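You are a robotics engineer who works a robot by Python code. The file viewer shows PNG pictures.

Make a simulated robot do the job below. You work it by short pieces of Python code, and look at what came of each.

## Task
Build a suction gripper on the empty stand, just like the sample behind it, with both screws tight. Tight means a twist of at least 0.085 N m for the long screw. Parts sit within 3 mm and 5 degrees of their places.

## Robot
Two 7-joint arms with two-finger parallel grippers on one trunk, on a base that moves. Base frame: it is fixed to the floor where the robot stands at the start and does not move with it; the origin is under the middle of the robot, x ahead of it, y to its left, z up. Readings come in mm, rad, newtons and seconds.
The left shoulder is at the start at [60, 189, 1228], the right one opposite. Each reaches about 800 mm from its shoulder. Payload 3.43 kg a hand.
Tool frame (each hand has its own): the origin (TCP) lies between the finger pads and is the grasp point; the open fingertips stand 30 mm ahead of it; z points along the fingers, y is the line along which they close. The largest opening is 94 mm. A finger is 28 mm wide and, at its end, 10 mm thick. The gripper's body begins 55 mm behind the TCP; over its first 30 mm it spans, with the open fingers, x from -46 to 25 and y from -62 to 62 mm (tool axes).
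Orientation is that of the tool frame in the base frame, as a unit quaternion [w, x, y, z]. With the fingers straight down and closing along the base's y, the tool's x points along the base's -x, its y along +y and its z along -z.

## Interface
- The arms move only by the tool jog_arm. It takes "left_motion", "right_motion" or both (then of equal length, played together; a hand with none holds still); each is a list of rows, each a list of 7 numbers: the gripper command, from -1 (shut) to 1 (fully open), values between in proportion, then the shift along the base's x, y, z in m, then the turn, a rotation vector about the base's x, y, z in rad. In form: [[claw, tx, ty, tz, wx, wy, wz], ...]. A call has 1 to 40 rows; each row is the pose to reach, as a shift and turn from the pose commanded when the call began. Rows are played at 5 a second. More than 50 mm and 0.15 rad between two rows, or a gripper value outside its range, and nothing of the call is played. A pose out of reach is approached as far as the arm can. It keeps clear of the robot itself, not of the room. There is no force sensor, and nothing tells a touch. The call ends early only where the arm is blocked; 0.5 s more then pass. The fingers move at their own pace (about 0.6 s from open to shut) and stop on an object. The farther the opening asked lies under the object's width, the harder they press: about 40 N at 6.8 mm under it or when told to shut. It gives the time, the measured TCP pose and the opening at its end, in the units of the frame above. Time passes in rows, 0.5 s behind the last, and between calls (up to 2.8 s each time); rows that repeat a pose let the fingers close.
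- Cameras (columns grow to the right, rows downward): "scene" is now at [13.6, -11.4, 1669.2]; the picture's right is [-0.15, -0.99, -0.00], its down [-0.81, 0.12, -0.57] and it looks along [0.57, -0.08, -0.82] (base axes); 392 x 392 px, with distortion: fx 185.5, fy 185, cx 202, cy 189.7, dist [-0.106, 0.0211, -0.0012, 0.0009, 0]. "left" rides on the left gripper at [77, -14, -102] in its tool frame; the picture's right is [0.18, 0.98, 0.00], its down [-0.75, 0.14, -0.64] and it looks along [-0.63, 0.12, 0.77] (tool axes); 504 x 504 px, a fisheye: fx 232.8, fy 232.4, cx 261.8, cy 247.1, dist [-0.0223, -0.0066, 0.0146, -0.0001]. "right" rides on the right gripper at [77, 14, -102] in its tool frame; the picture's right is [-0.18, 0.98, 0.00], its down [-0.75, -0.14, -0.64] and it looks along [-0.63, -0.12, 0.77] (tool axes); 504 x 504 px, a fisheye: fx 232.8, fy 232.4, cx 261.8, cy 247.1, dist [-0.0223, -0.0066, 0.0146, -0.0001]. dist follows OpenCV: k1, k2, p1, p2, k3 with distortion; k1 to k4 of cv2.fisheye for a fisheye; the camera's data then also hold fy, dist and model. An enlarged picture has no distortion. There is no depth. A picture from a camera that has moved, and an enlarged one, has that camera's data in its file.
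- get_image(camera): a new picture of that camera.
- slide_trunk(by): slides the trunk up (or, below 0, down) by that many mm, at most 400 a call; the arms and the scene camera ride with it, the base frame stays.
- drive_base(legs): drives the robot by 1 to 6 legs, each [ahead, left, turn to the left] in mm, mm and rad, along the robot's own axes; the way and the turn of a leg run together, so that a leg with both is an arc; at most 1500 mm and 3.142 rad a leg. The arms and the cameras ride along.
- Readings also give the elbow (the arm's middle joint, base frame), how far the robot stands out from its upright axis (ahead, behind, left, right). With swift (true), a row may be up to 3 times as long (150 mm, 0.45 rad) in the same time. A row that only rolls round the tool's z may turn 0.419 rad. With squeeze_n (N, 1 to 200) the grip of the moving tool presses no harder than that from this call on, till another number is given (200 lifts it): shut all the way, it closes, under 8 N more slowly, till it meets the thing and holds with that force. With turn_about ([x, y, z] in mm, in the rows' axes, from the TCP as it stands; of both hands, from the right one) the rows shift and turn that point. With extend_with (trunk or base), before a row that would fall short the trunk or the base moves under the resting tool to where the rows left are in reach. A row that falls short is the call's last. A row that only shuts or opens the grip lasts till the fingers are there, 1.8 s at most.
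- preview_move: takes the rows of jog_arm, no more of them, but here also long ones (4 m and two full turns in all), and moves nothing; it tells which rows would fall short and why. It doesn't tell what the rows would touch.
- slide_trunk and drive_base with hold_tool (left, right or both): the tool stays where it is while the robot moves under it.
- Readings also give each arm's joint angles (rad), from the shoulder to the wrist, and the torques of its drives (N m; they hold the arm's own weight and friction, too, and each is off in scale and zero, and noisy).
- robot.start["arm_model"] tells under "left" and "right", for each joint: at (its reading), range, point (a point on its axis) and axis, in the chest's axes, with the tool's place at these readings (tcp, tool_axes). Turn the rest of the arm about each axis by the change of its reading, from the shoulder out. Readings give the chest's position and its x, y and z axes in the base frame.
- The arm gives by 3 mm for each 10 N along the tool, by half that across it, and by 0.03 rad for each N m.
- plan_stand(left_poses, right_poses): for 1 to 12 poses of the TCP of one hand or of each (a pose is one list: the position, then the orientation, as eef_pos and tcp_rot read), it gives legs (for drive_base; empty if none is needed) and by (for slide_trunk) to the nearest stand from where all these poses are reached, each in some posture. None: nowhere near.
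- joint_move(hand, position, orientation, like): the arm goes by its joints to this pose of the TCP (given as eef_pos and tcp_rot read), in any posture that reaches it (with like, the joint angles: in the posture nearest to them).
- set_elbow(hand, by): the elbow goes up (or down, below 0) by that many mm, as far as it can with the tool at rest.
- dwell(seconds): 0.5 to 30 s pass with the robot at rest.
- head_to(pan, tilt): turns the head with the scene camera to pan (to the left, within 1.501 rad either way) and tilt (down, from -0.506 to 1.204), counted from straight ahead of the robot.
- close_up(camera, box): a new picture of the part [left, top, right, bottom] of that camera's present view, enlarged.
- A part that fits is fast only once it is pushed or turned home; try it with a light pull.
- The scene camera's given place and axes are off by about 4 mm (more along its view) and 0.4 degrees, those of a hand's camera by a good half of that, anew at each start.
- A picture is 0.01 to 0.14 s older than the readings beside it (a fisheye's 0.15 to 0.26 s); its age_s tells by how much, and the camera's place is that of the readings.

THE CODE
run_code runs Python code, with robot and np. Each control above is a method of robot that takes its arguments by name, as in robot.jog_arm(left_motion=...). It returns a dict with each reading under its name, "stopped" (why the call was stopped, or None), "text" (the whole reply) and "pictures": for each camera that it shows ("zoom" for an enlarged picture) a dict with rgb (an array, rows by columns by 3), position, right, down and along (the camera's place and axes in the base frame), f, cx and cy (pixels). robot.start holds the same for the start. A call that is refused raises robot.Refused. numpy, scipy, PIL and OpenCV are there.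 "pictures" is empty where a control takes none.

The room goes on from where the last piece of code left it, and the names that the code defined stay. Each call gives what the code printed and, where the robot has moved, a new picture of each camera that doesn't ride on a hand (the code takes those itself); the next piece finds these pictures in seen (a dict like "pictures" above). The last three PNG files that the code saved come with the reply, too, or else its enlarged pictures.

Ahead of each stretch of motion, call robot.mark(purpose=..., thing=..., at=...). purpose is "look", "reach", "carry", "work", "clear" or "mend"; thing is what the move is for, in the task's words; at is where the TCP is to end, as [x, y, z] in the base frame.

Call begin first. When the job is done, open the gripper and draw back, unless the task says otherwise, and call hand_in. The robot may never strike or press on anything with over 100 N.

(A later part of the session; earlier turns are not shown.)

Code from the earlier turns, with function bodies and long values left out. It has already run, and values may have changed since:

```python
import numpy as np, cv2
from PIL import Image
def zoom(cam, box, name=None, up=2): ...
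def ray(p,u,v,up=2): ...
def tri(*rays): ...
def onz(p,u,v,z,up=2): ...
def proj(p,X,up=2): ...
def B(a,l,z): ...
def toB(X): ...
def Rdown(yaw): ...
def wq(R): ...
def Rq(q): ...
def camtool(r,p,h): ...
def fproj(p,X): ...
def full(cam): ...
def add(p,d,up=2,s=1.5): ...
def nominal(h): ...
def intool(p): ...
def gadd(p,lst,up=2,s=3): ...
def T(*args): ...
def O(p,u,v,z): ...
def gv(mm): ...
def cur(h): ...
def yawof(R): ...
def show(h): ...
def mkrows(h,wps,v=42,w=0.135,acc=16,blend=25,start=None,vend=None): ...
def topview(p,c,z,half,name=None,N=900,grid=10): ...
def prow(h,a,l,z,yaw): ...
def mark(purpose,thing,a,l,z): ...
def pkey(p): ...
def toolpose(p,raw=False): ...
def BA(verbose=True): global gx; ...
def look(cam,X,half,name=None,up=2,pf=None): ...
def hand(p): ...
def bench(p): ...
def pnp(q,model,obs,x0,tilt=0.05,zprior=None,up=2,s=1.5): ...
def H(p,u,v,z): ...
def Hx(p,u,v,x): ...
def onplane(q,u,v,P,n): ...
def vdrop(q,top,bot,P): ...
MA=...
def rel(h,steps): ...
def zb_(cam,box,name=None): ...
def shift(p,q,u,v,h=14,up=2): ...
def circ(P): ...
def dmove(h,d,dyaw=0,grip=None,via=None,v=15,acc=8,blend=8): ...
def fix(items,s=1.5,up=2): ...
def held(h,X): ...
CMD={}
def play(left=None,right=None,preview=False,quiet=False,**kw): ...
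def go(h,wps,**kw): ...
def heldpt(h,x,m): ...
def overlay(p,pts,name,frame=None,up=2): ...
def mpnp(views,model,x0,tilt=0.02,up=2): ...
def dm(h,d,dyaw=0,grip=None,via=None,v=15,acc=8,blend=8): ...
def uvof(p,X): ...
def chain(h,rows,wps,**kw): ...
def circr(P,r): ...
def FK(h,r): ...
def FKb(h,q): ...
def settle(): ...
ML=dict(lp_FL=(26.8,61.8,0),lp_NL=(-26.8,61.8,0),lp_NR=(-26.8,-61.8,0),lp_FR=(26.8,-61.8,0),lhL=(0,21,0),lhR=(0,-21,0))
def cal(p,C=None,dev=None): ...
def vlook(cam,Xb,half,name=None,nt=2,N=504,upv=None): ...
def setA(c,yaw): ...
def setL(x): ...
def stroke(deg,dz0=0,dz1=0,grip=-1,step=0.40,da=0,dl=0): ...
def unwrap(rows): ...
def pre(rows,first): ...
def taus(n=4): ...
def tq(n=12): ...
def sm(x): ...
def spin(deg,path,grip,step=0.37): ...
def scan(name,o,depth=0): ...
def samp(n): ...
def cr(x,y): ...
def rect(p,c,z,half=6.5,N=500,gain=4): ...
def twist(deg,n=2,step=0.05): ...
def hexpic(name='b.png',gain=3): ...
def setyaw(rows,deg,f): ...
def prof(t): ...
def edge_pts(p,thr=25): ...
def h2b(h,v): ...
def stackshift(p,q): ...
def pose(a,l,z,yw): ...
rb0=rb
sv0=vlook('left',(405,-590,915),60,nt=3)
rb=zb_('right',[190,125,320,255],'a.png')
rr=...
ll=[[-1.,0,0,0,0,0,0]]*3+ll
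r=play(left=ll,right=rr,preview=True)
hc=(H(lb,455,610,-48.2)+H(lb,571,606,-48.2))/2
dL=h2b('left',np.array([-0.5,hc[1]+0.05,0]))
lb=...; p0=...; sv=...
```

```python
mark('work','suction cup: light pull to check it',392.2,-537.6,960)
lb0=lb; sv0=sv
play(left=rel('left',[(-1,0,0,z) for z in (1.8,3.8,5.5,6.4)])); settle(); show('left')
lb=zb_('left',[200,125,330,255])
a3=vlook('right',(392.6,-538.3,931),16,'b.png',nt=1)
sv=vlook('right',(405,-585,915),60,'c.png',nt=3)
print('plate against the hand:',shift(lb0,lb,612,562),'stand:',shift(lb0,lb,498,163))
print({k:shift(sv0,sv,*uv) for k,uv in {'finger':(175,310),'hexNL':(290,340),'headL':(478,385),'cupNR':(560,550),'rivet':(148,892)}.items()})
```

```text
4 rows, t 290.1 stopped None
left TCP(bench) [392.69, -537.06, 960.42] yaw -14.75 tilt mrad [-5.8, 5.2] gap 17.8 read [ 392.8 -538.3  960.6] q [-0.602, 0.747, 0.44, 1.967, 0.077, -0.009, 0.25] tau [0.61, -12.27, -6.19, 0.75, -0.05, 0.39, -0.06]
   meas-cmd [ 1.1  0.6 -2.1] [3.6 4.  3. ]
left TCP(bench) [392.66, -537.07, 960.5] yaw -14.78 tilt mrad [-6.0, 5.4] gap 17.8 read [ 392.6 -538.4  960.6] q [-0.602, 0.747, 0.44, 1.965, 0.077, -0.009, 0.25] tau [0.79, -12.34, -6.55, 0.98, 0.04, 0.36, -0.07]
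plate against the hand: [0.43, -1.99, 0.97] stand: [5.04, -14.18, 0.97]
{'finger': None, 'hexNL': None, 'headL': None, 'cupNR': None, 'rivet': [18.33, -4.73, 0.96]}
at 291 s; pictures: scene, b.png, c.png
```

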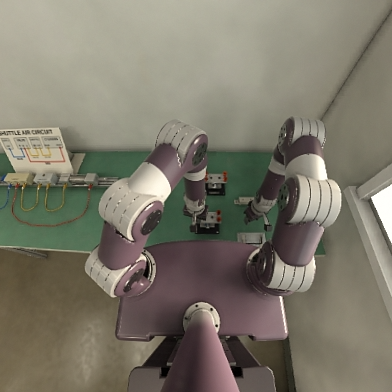

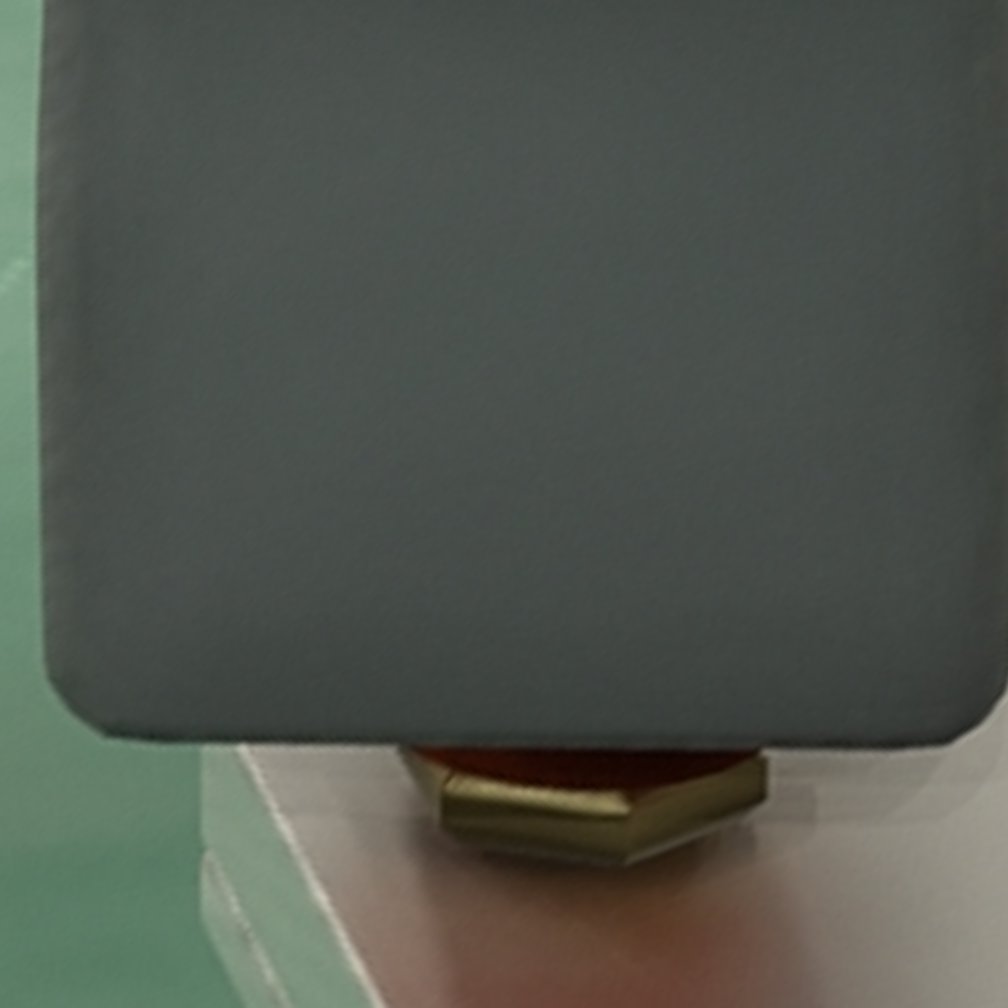

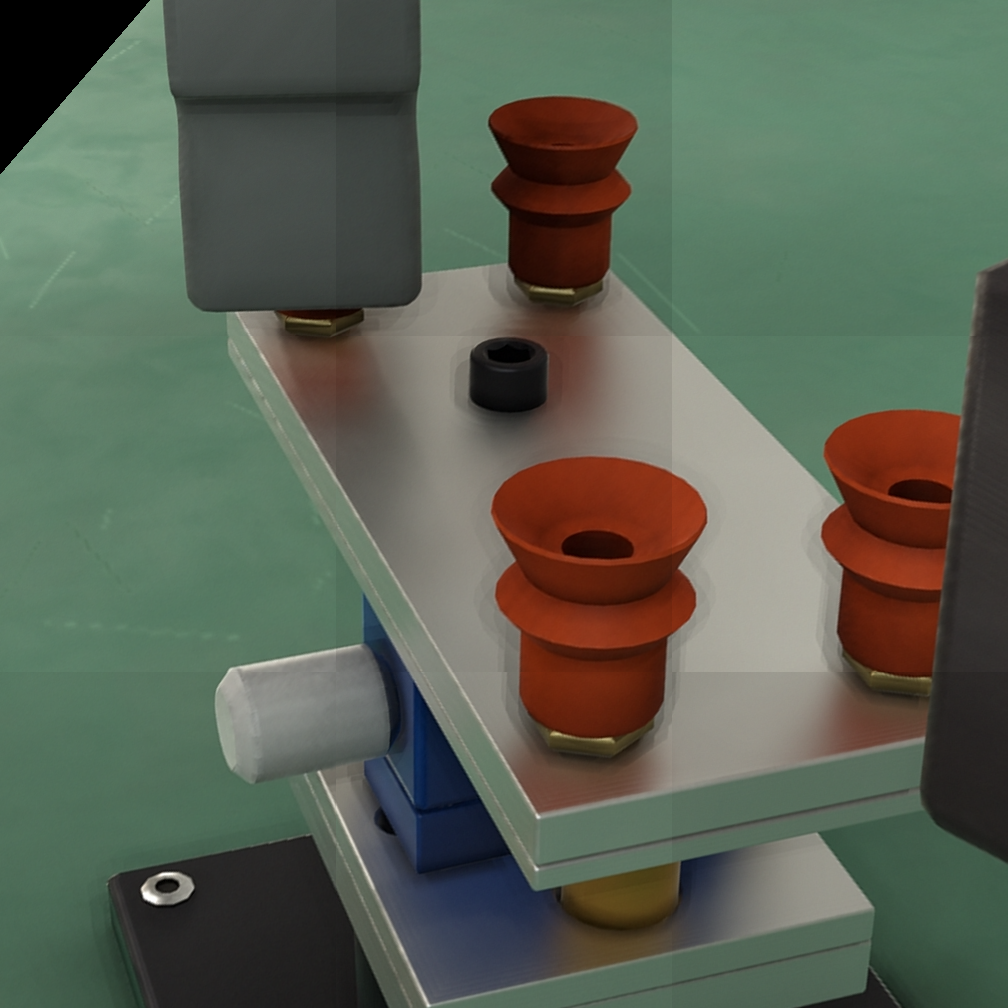

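```python
mark('clear','suction cup: let go of it and draw back',400,-390,975)
play(left=rel('left',[(-1,-0.1,-0.1,-1.5),(-1,-0.2,-0.2,-2.8),(-1,-0.2,-0.2,-3.4),(-1,-0.2,-0.2,-3.4),(gv(27),-0.2,-0.2,-3.4)]),quiet=True)
q0=toB(CMD['left'][0])
ll=go('left',[((q0[0],q0[1],990),None,None,12),((396,-460,990),-19,gv(40)),((400,-390,975),-22,gv(45))],v=32,acc=10,blend=20)
play(left=ll); settle(); show('left')
f1=vlook('left',(409,-588,900),75,'a.png',nt=4)
f2=vlook('right',(409,-588,900),75,'b.png',nt=4)
f3=vlook('scene',(520,-608,915),175,'c.png',nt=3)
```

```text
11 rows, t 295.7 stopped None
left TCP(bench) [400.74, -392.37, 973.63] yaw -22.08 tilt mrad [-1.4, -1.9] gap 44.4 read [ 398.4 -392.3  973.2] q [-0.091, 0.672, 0.499, 2.108, -0.012, -0.14, -0.302] tau [0.46, -11.03, -5.21, 0.89, -0.12, -0.04, 0.02]
   meas-cmd [ 0.7 -2.4 -1.4] [-1.9  1.4 -1.3]
left TCP(bench) [400.55, -392.29, 973.63] yaw -22.06 tilt mrad [-1.4, -2.1] gap 44.4 read [ 398.2 -392.1  973.2] q [-0.089, 0.672, 0.499, 2.108, -0.014, -0.14, -0.3] tau [0.27, -10.71, -5.71, 0.75, -0.03, -0.03, 0.01]
at 296 s; pictures: scene, a.png, b.png, c.png
```

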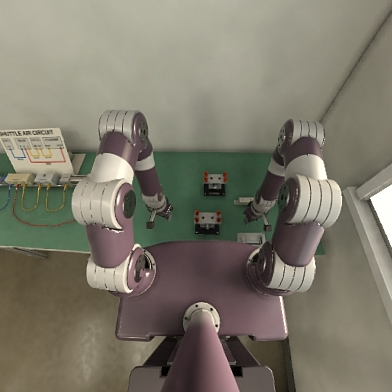

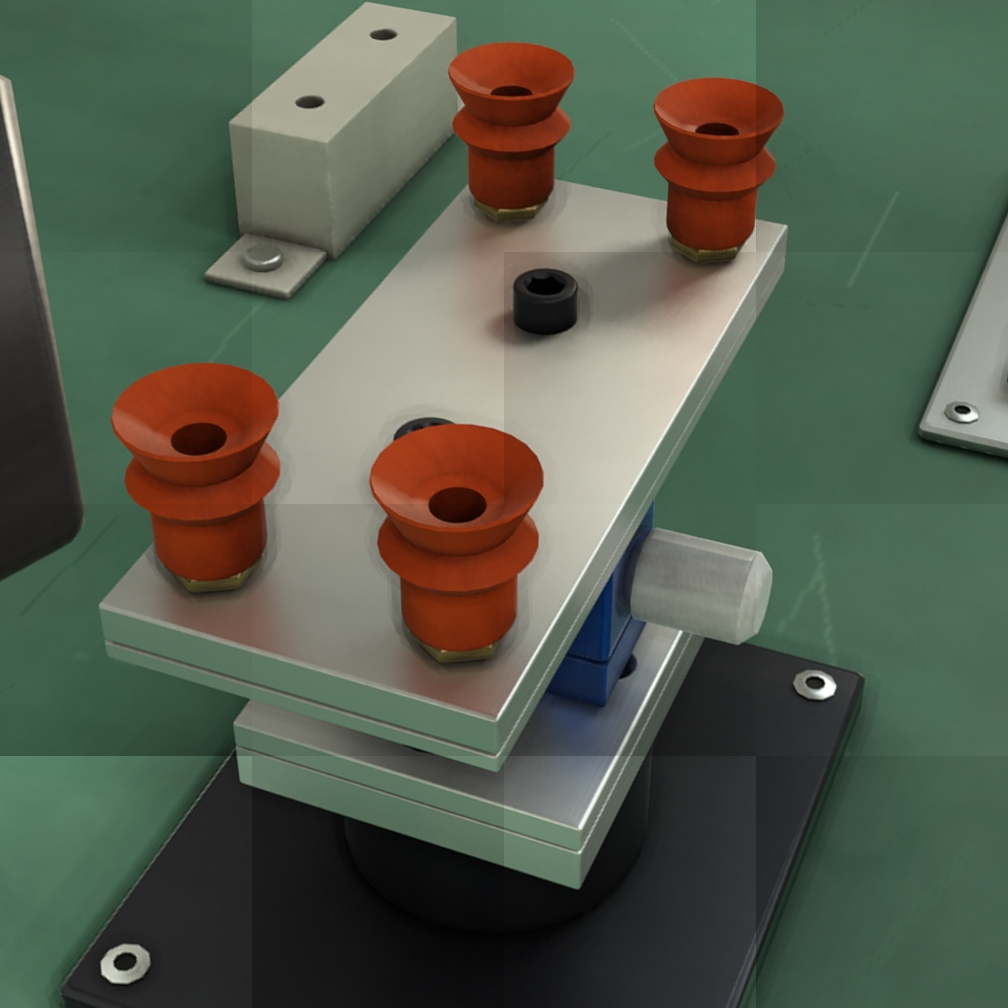

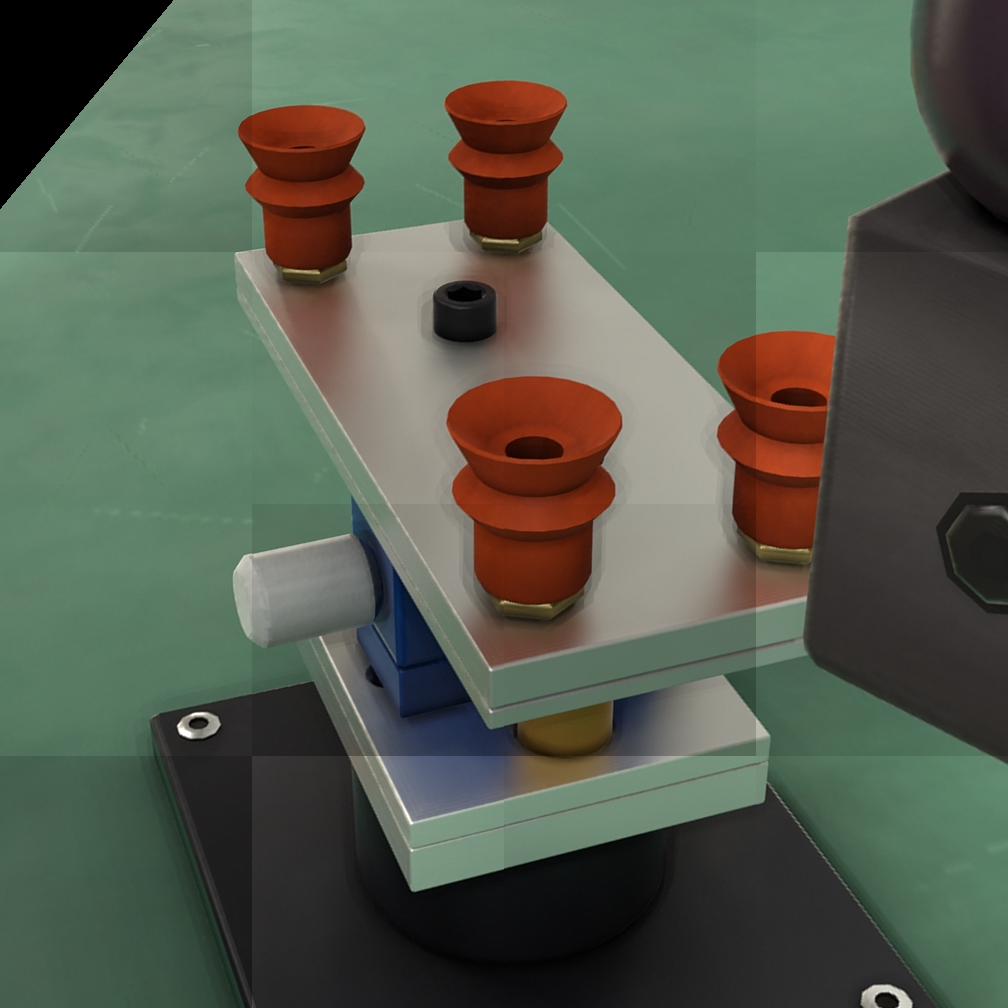

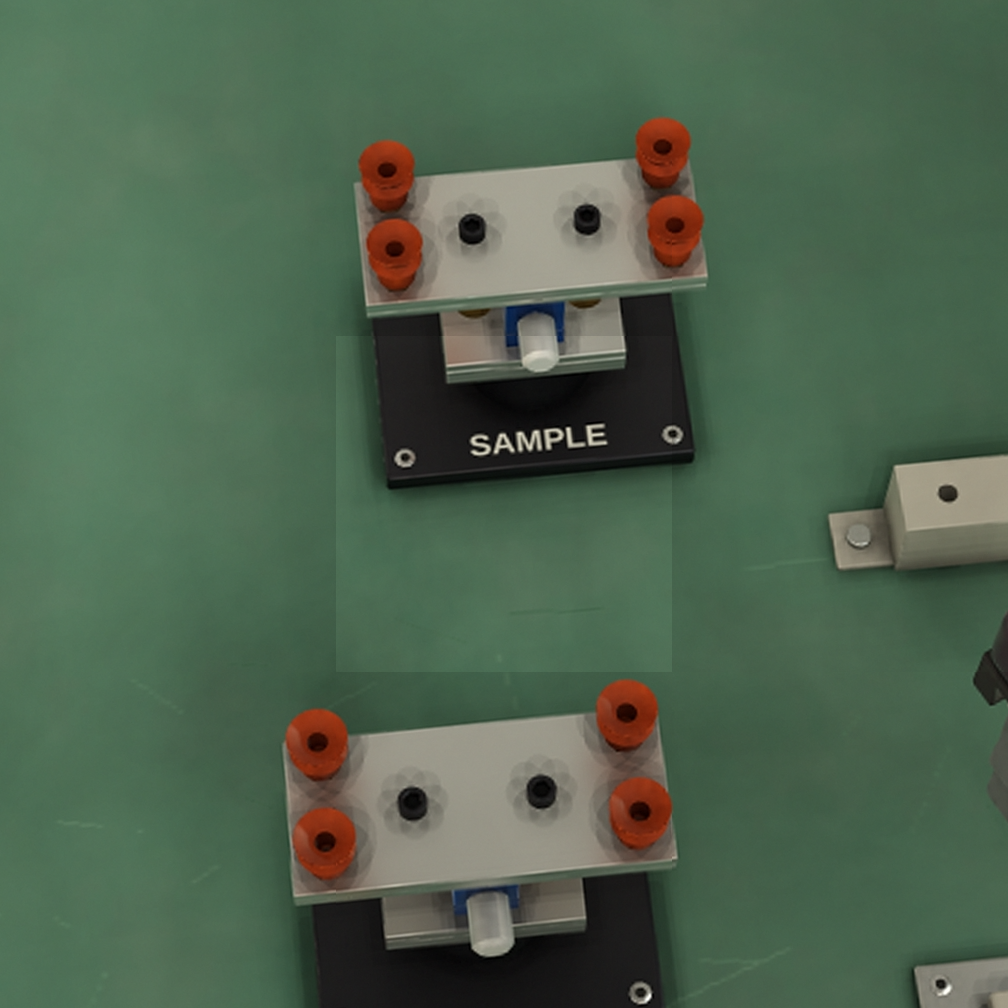

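```python
fix([(f1,{'FL':(125,961),'NR':(814,682)})])
fix([(f2,{'NL':(198,722),'FR':(886,999)})])
x=mpnp([(bench(f1),{'lp_FL':(101,604),'lp_NL':(497,720),'lp_NR':(785,226)},1.5),(bench(f2),{'lp_NL':(236,255),'lp_NR':(492,670)},1.5)],ML,(409.5,-588.5,919.3,0),tilt=0.05)
xa=mpnp([(bench(f1),{'a1':(235,717),'a2':(582,830)},1.5),(bench(f2),{'a3':(411,824),'a4':(769,735)},1.5)],MA,(409.5,-588.5,873.1,0),tilt=0.02)
for nm,a,b in [('FL',(195,413),(506,103)),('NL',(457,478),(302,129)),('NR',(718,107),(534,419))]: print(nm,T((f1,*a),(f2,*b)))
print('FR',O(f1,511,70,943.3))
hL=look('right',B(409.4,-567.3,925),9); hR=look('left',B(409.4,-609.3,925),9)
cL=O(f2,465,293,925.0); cR=O(f1,546,284,925.0); print(cL,cR)
Image.fromarray(np.hstack([rect(hL,cL[:2],925.0,N=500,gain=2.5),rect(hR,cR[:2],925.0,N=500,gain=2.5)])).save('a.png')
s1=vlook('scene',(629,-628,915),80,'b.png',nt=2)
s2=vlook('scene',(409,-588,915),80,'c.png',nt=2)
```

```text
fix [-1.41, -0.02, -0.58, 0.24, 0.88, -0.66] sd [0.41, 0.38, 0.48] res px [-0.3, 0.1, 1.2, 0.8]
fix [-0.63, -0.72, -0.3, -0.4, 0.37, 0.33] sd [0.33, 0.46, 0.45] res px [-0.8, -0.2, 0.2, 0.6]
pos [410.25, -588.71, 918.39] rx,ry,yaw deg [-0.13, -0.22, -0.01] sd [0.1, 0.17, 0.17] [0.12, 0.35, 0.1] res [-1.4, 0.2, 0.3, 0.7, 1.1, -1.3, -0.5, -0.7, 0.5, 1.1]
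pos [409.49, -588.32, 872.92] rx,ry,yaw deg [-0.05, -0.68, -0.41] sd [0.12, 0.33, 0.16] [0.55, 0.29, 0.23] res [-0.1, 0.9, -0.4, -0.9, -1.2, 0.7, 0.8, -0.6]
FL (array([ 427.2, -538.4,  942.5]), [0.05, 0.05])
NL (array([ 393.2, -538.5,  942.6]), [0.02, 0.02])
NR (array([ 393. , -638.4,  942.9]), [0.12, 0.12])
FR [ 426.8 -637.8  943.3]
[ 409.3 -568.4  925. ] [ 409.2 -608.4  925. ]
at 296 s; pictures: a.png, b.png, c.png
```

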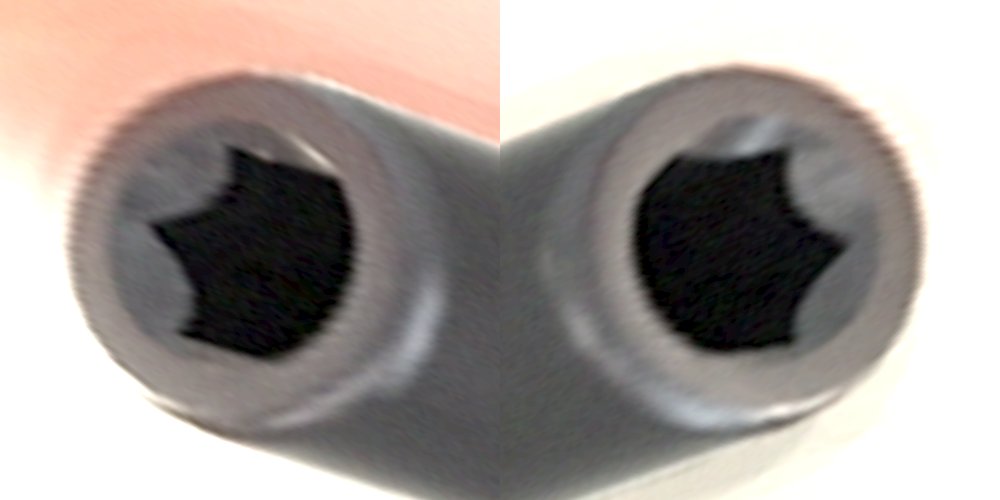

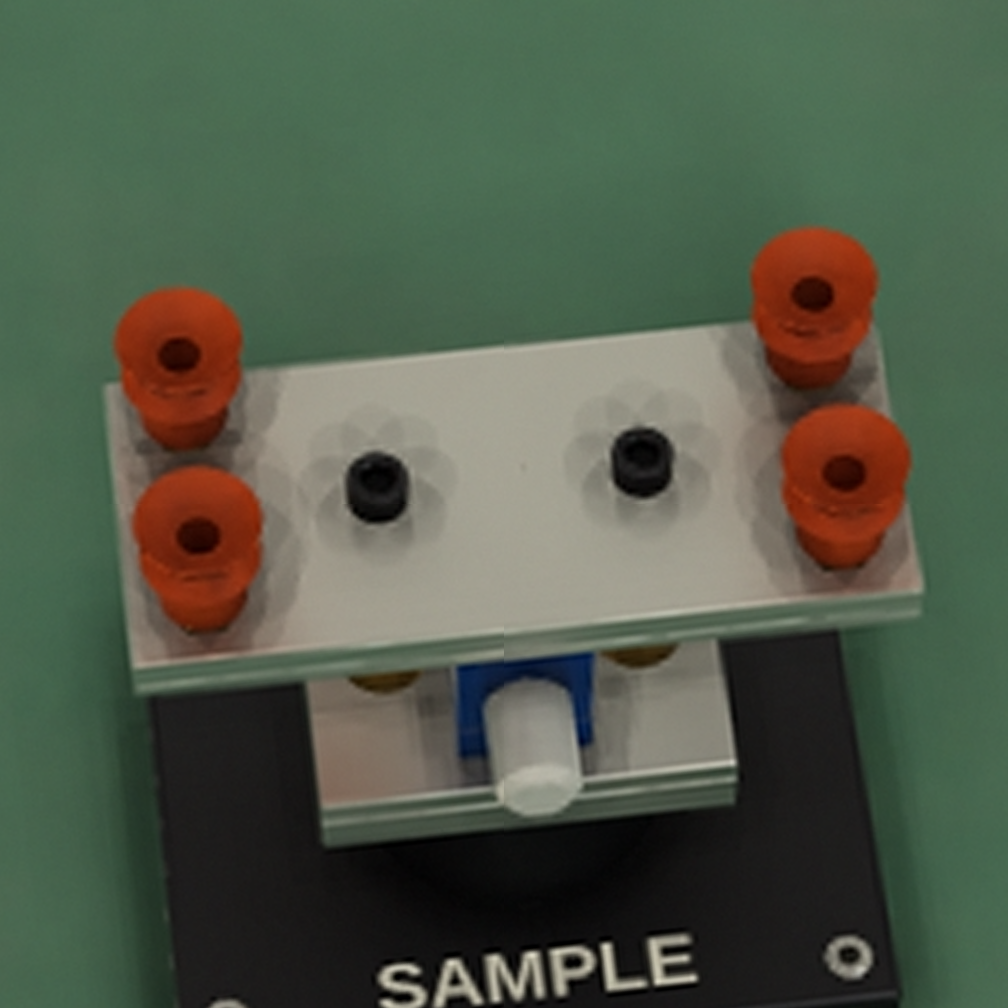

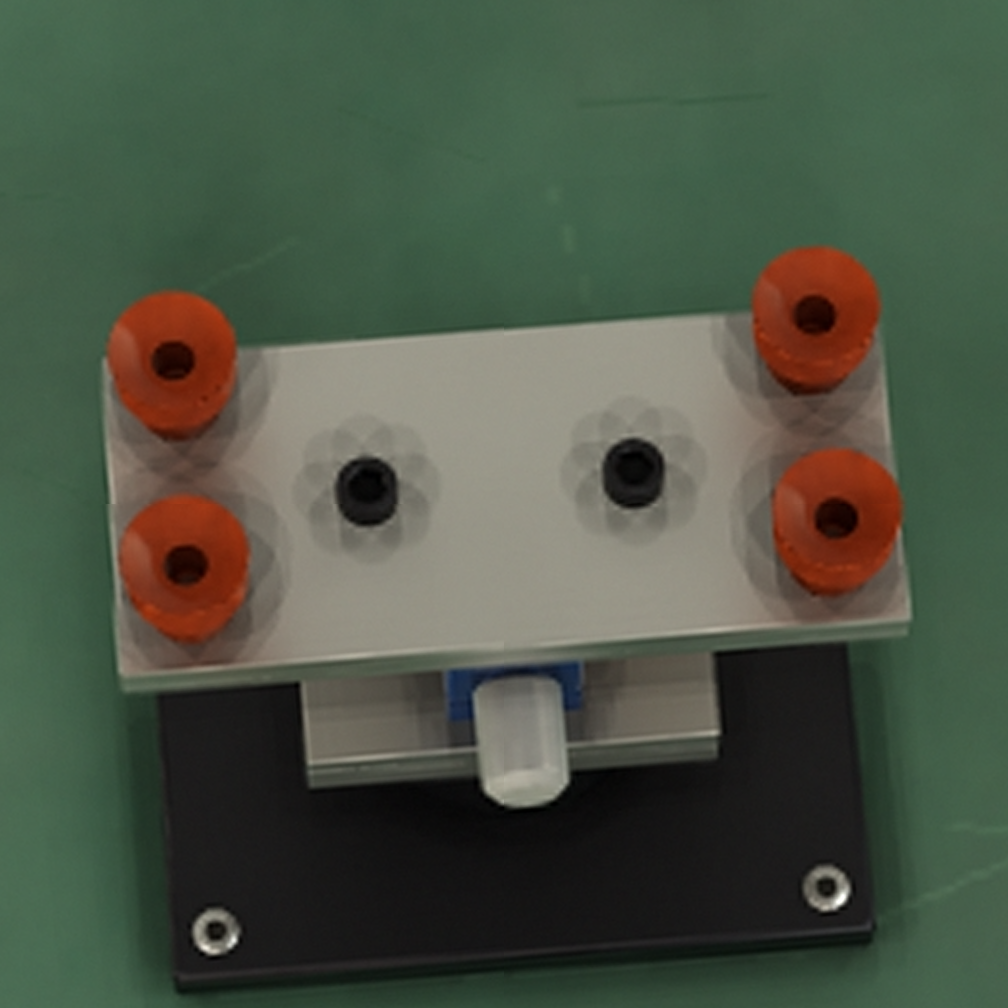

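```python
k=vlook('right',(322,-808,835),80,'a.png',nt=2)
pf=full('scene'); Image.fromarray(pf['rgb'][110:290,0:340]).resize((1360,720),Image.LANCZOS).save('b.png')
```

```text
at 296 s; pictures: a.png, b.png
```

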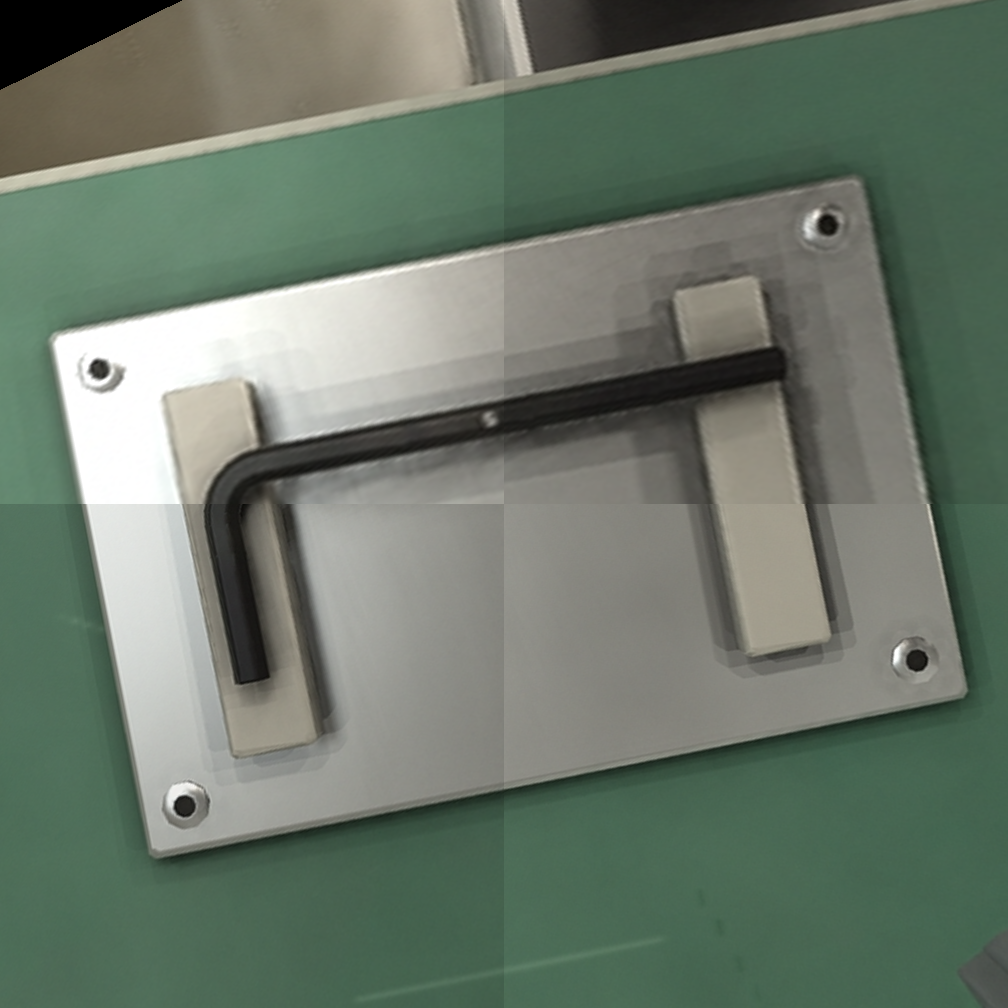

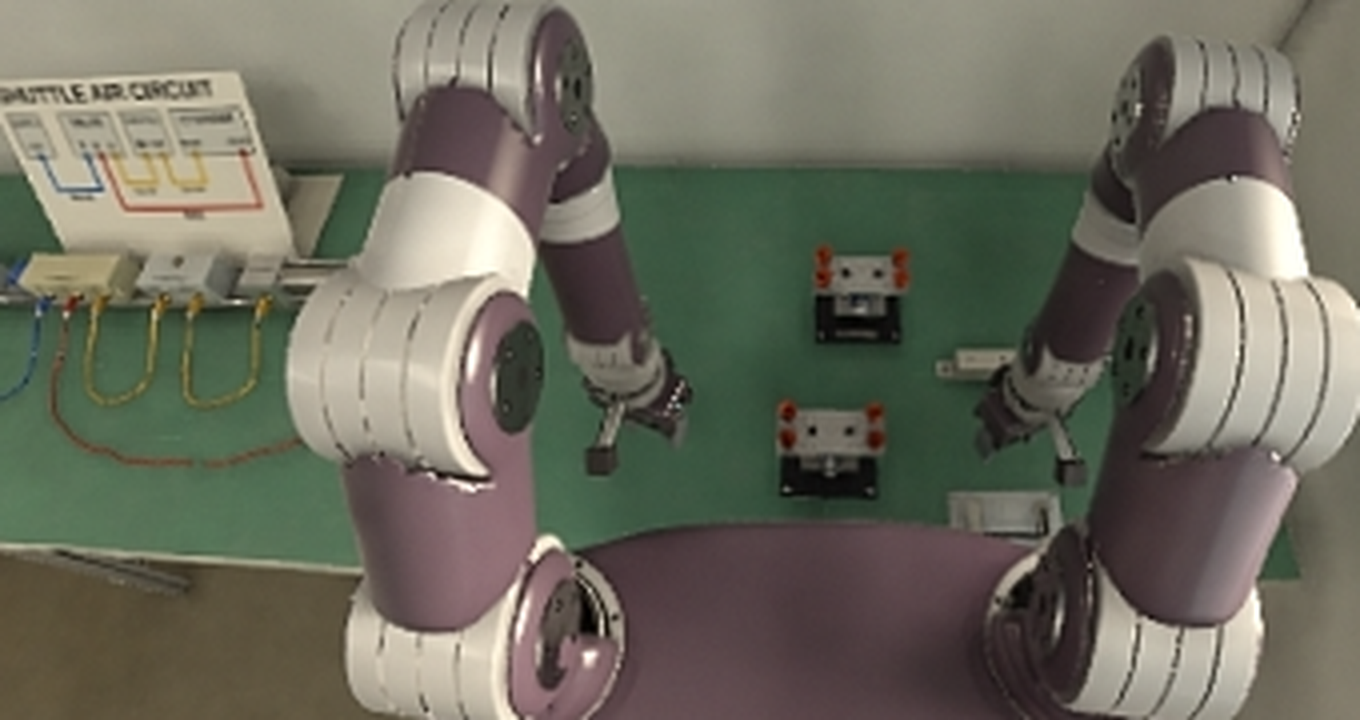

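Request:
hand_in()

```text
Handed in.
```

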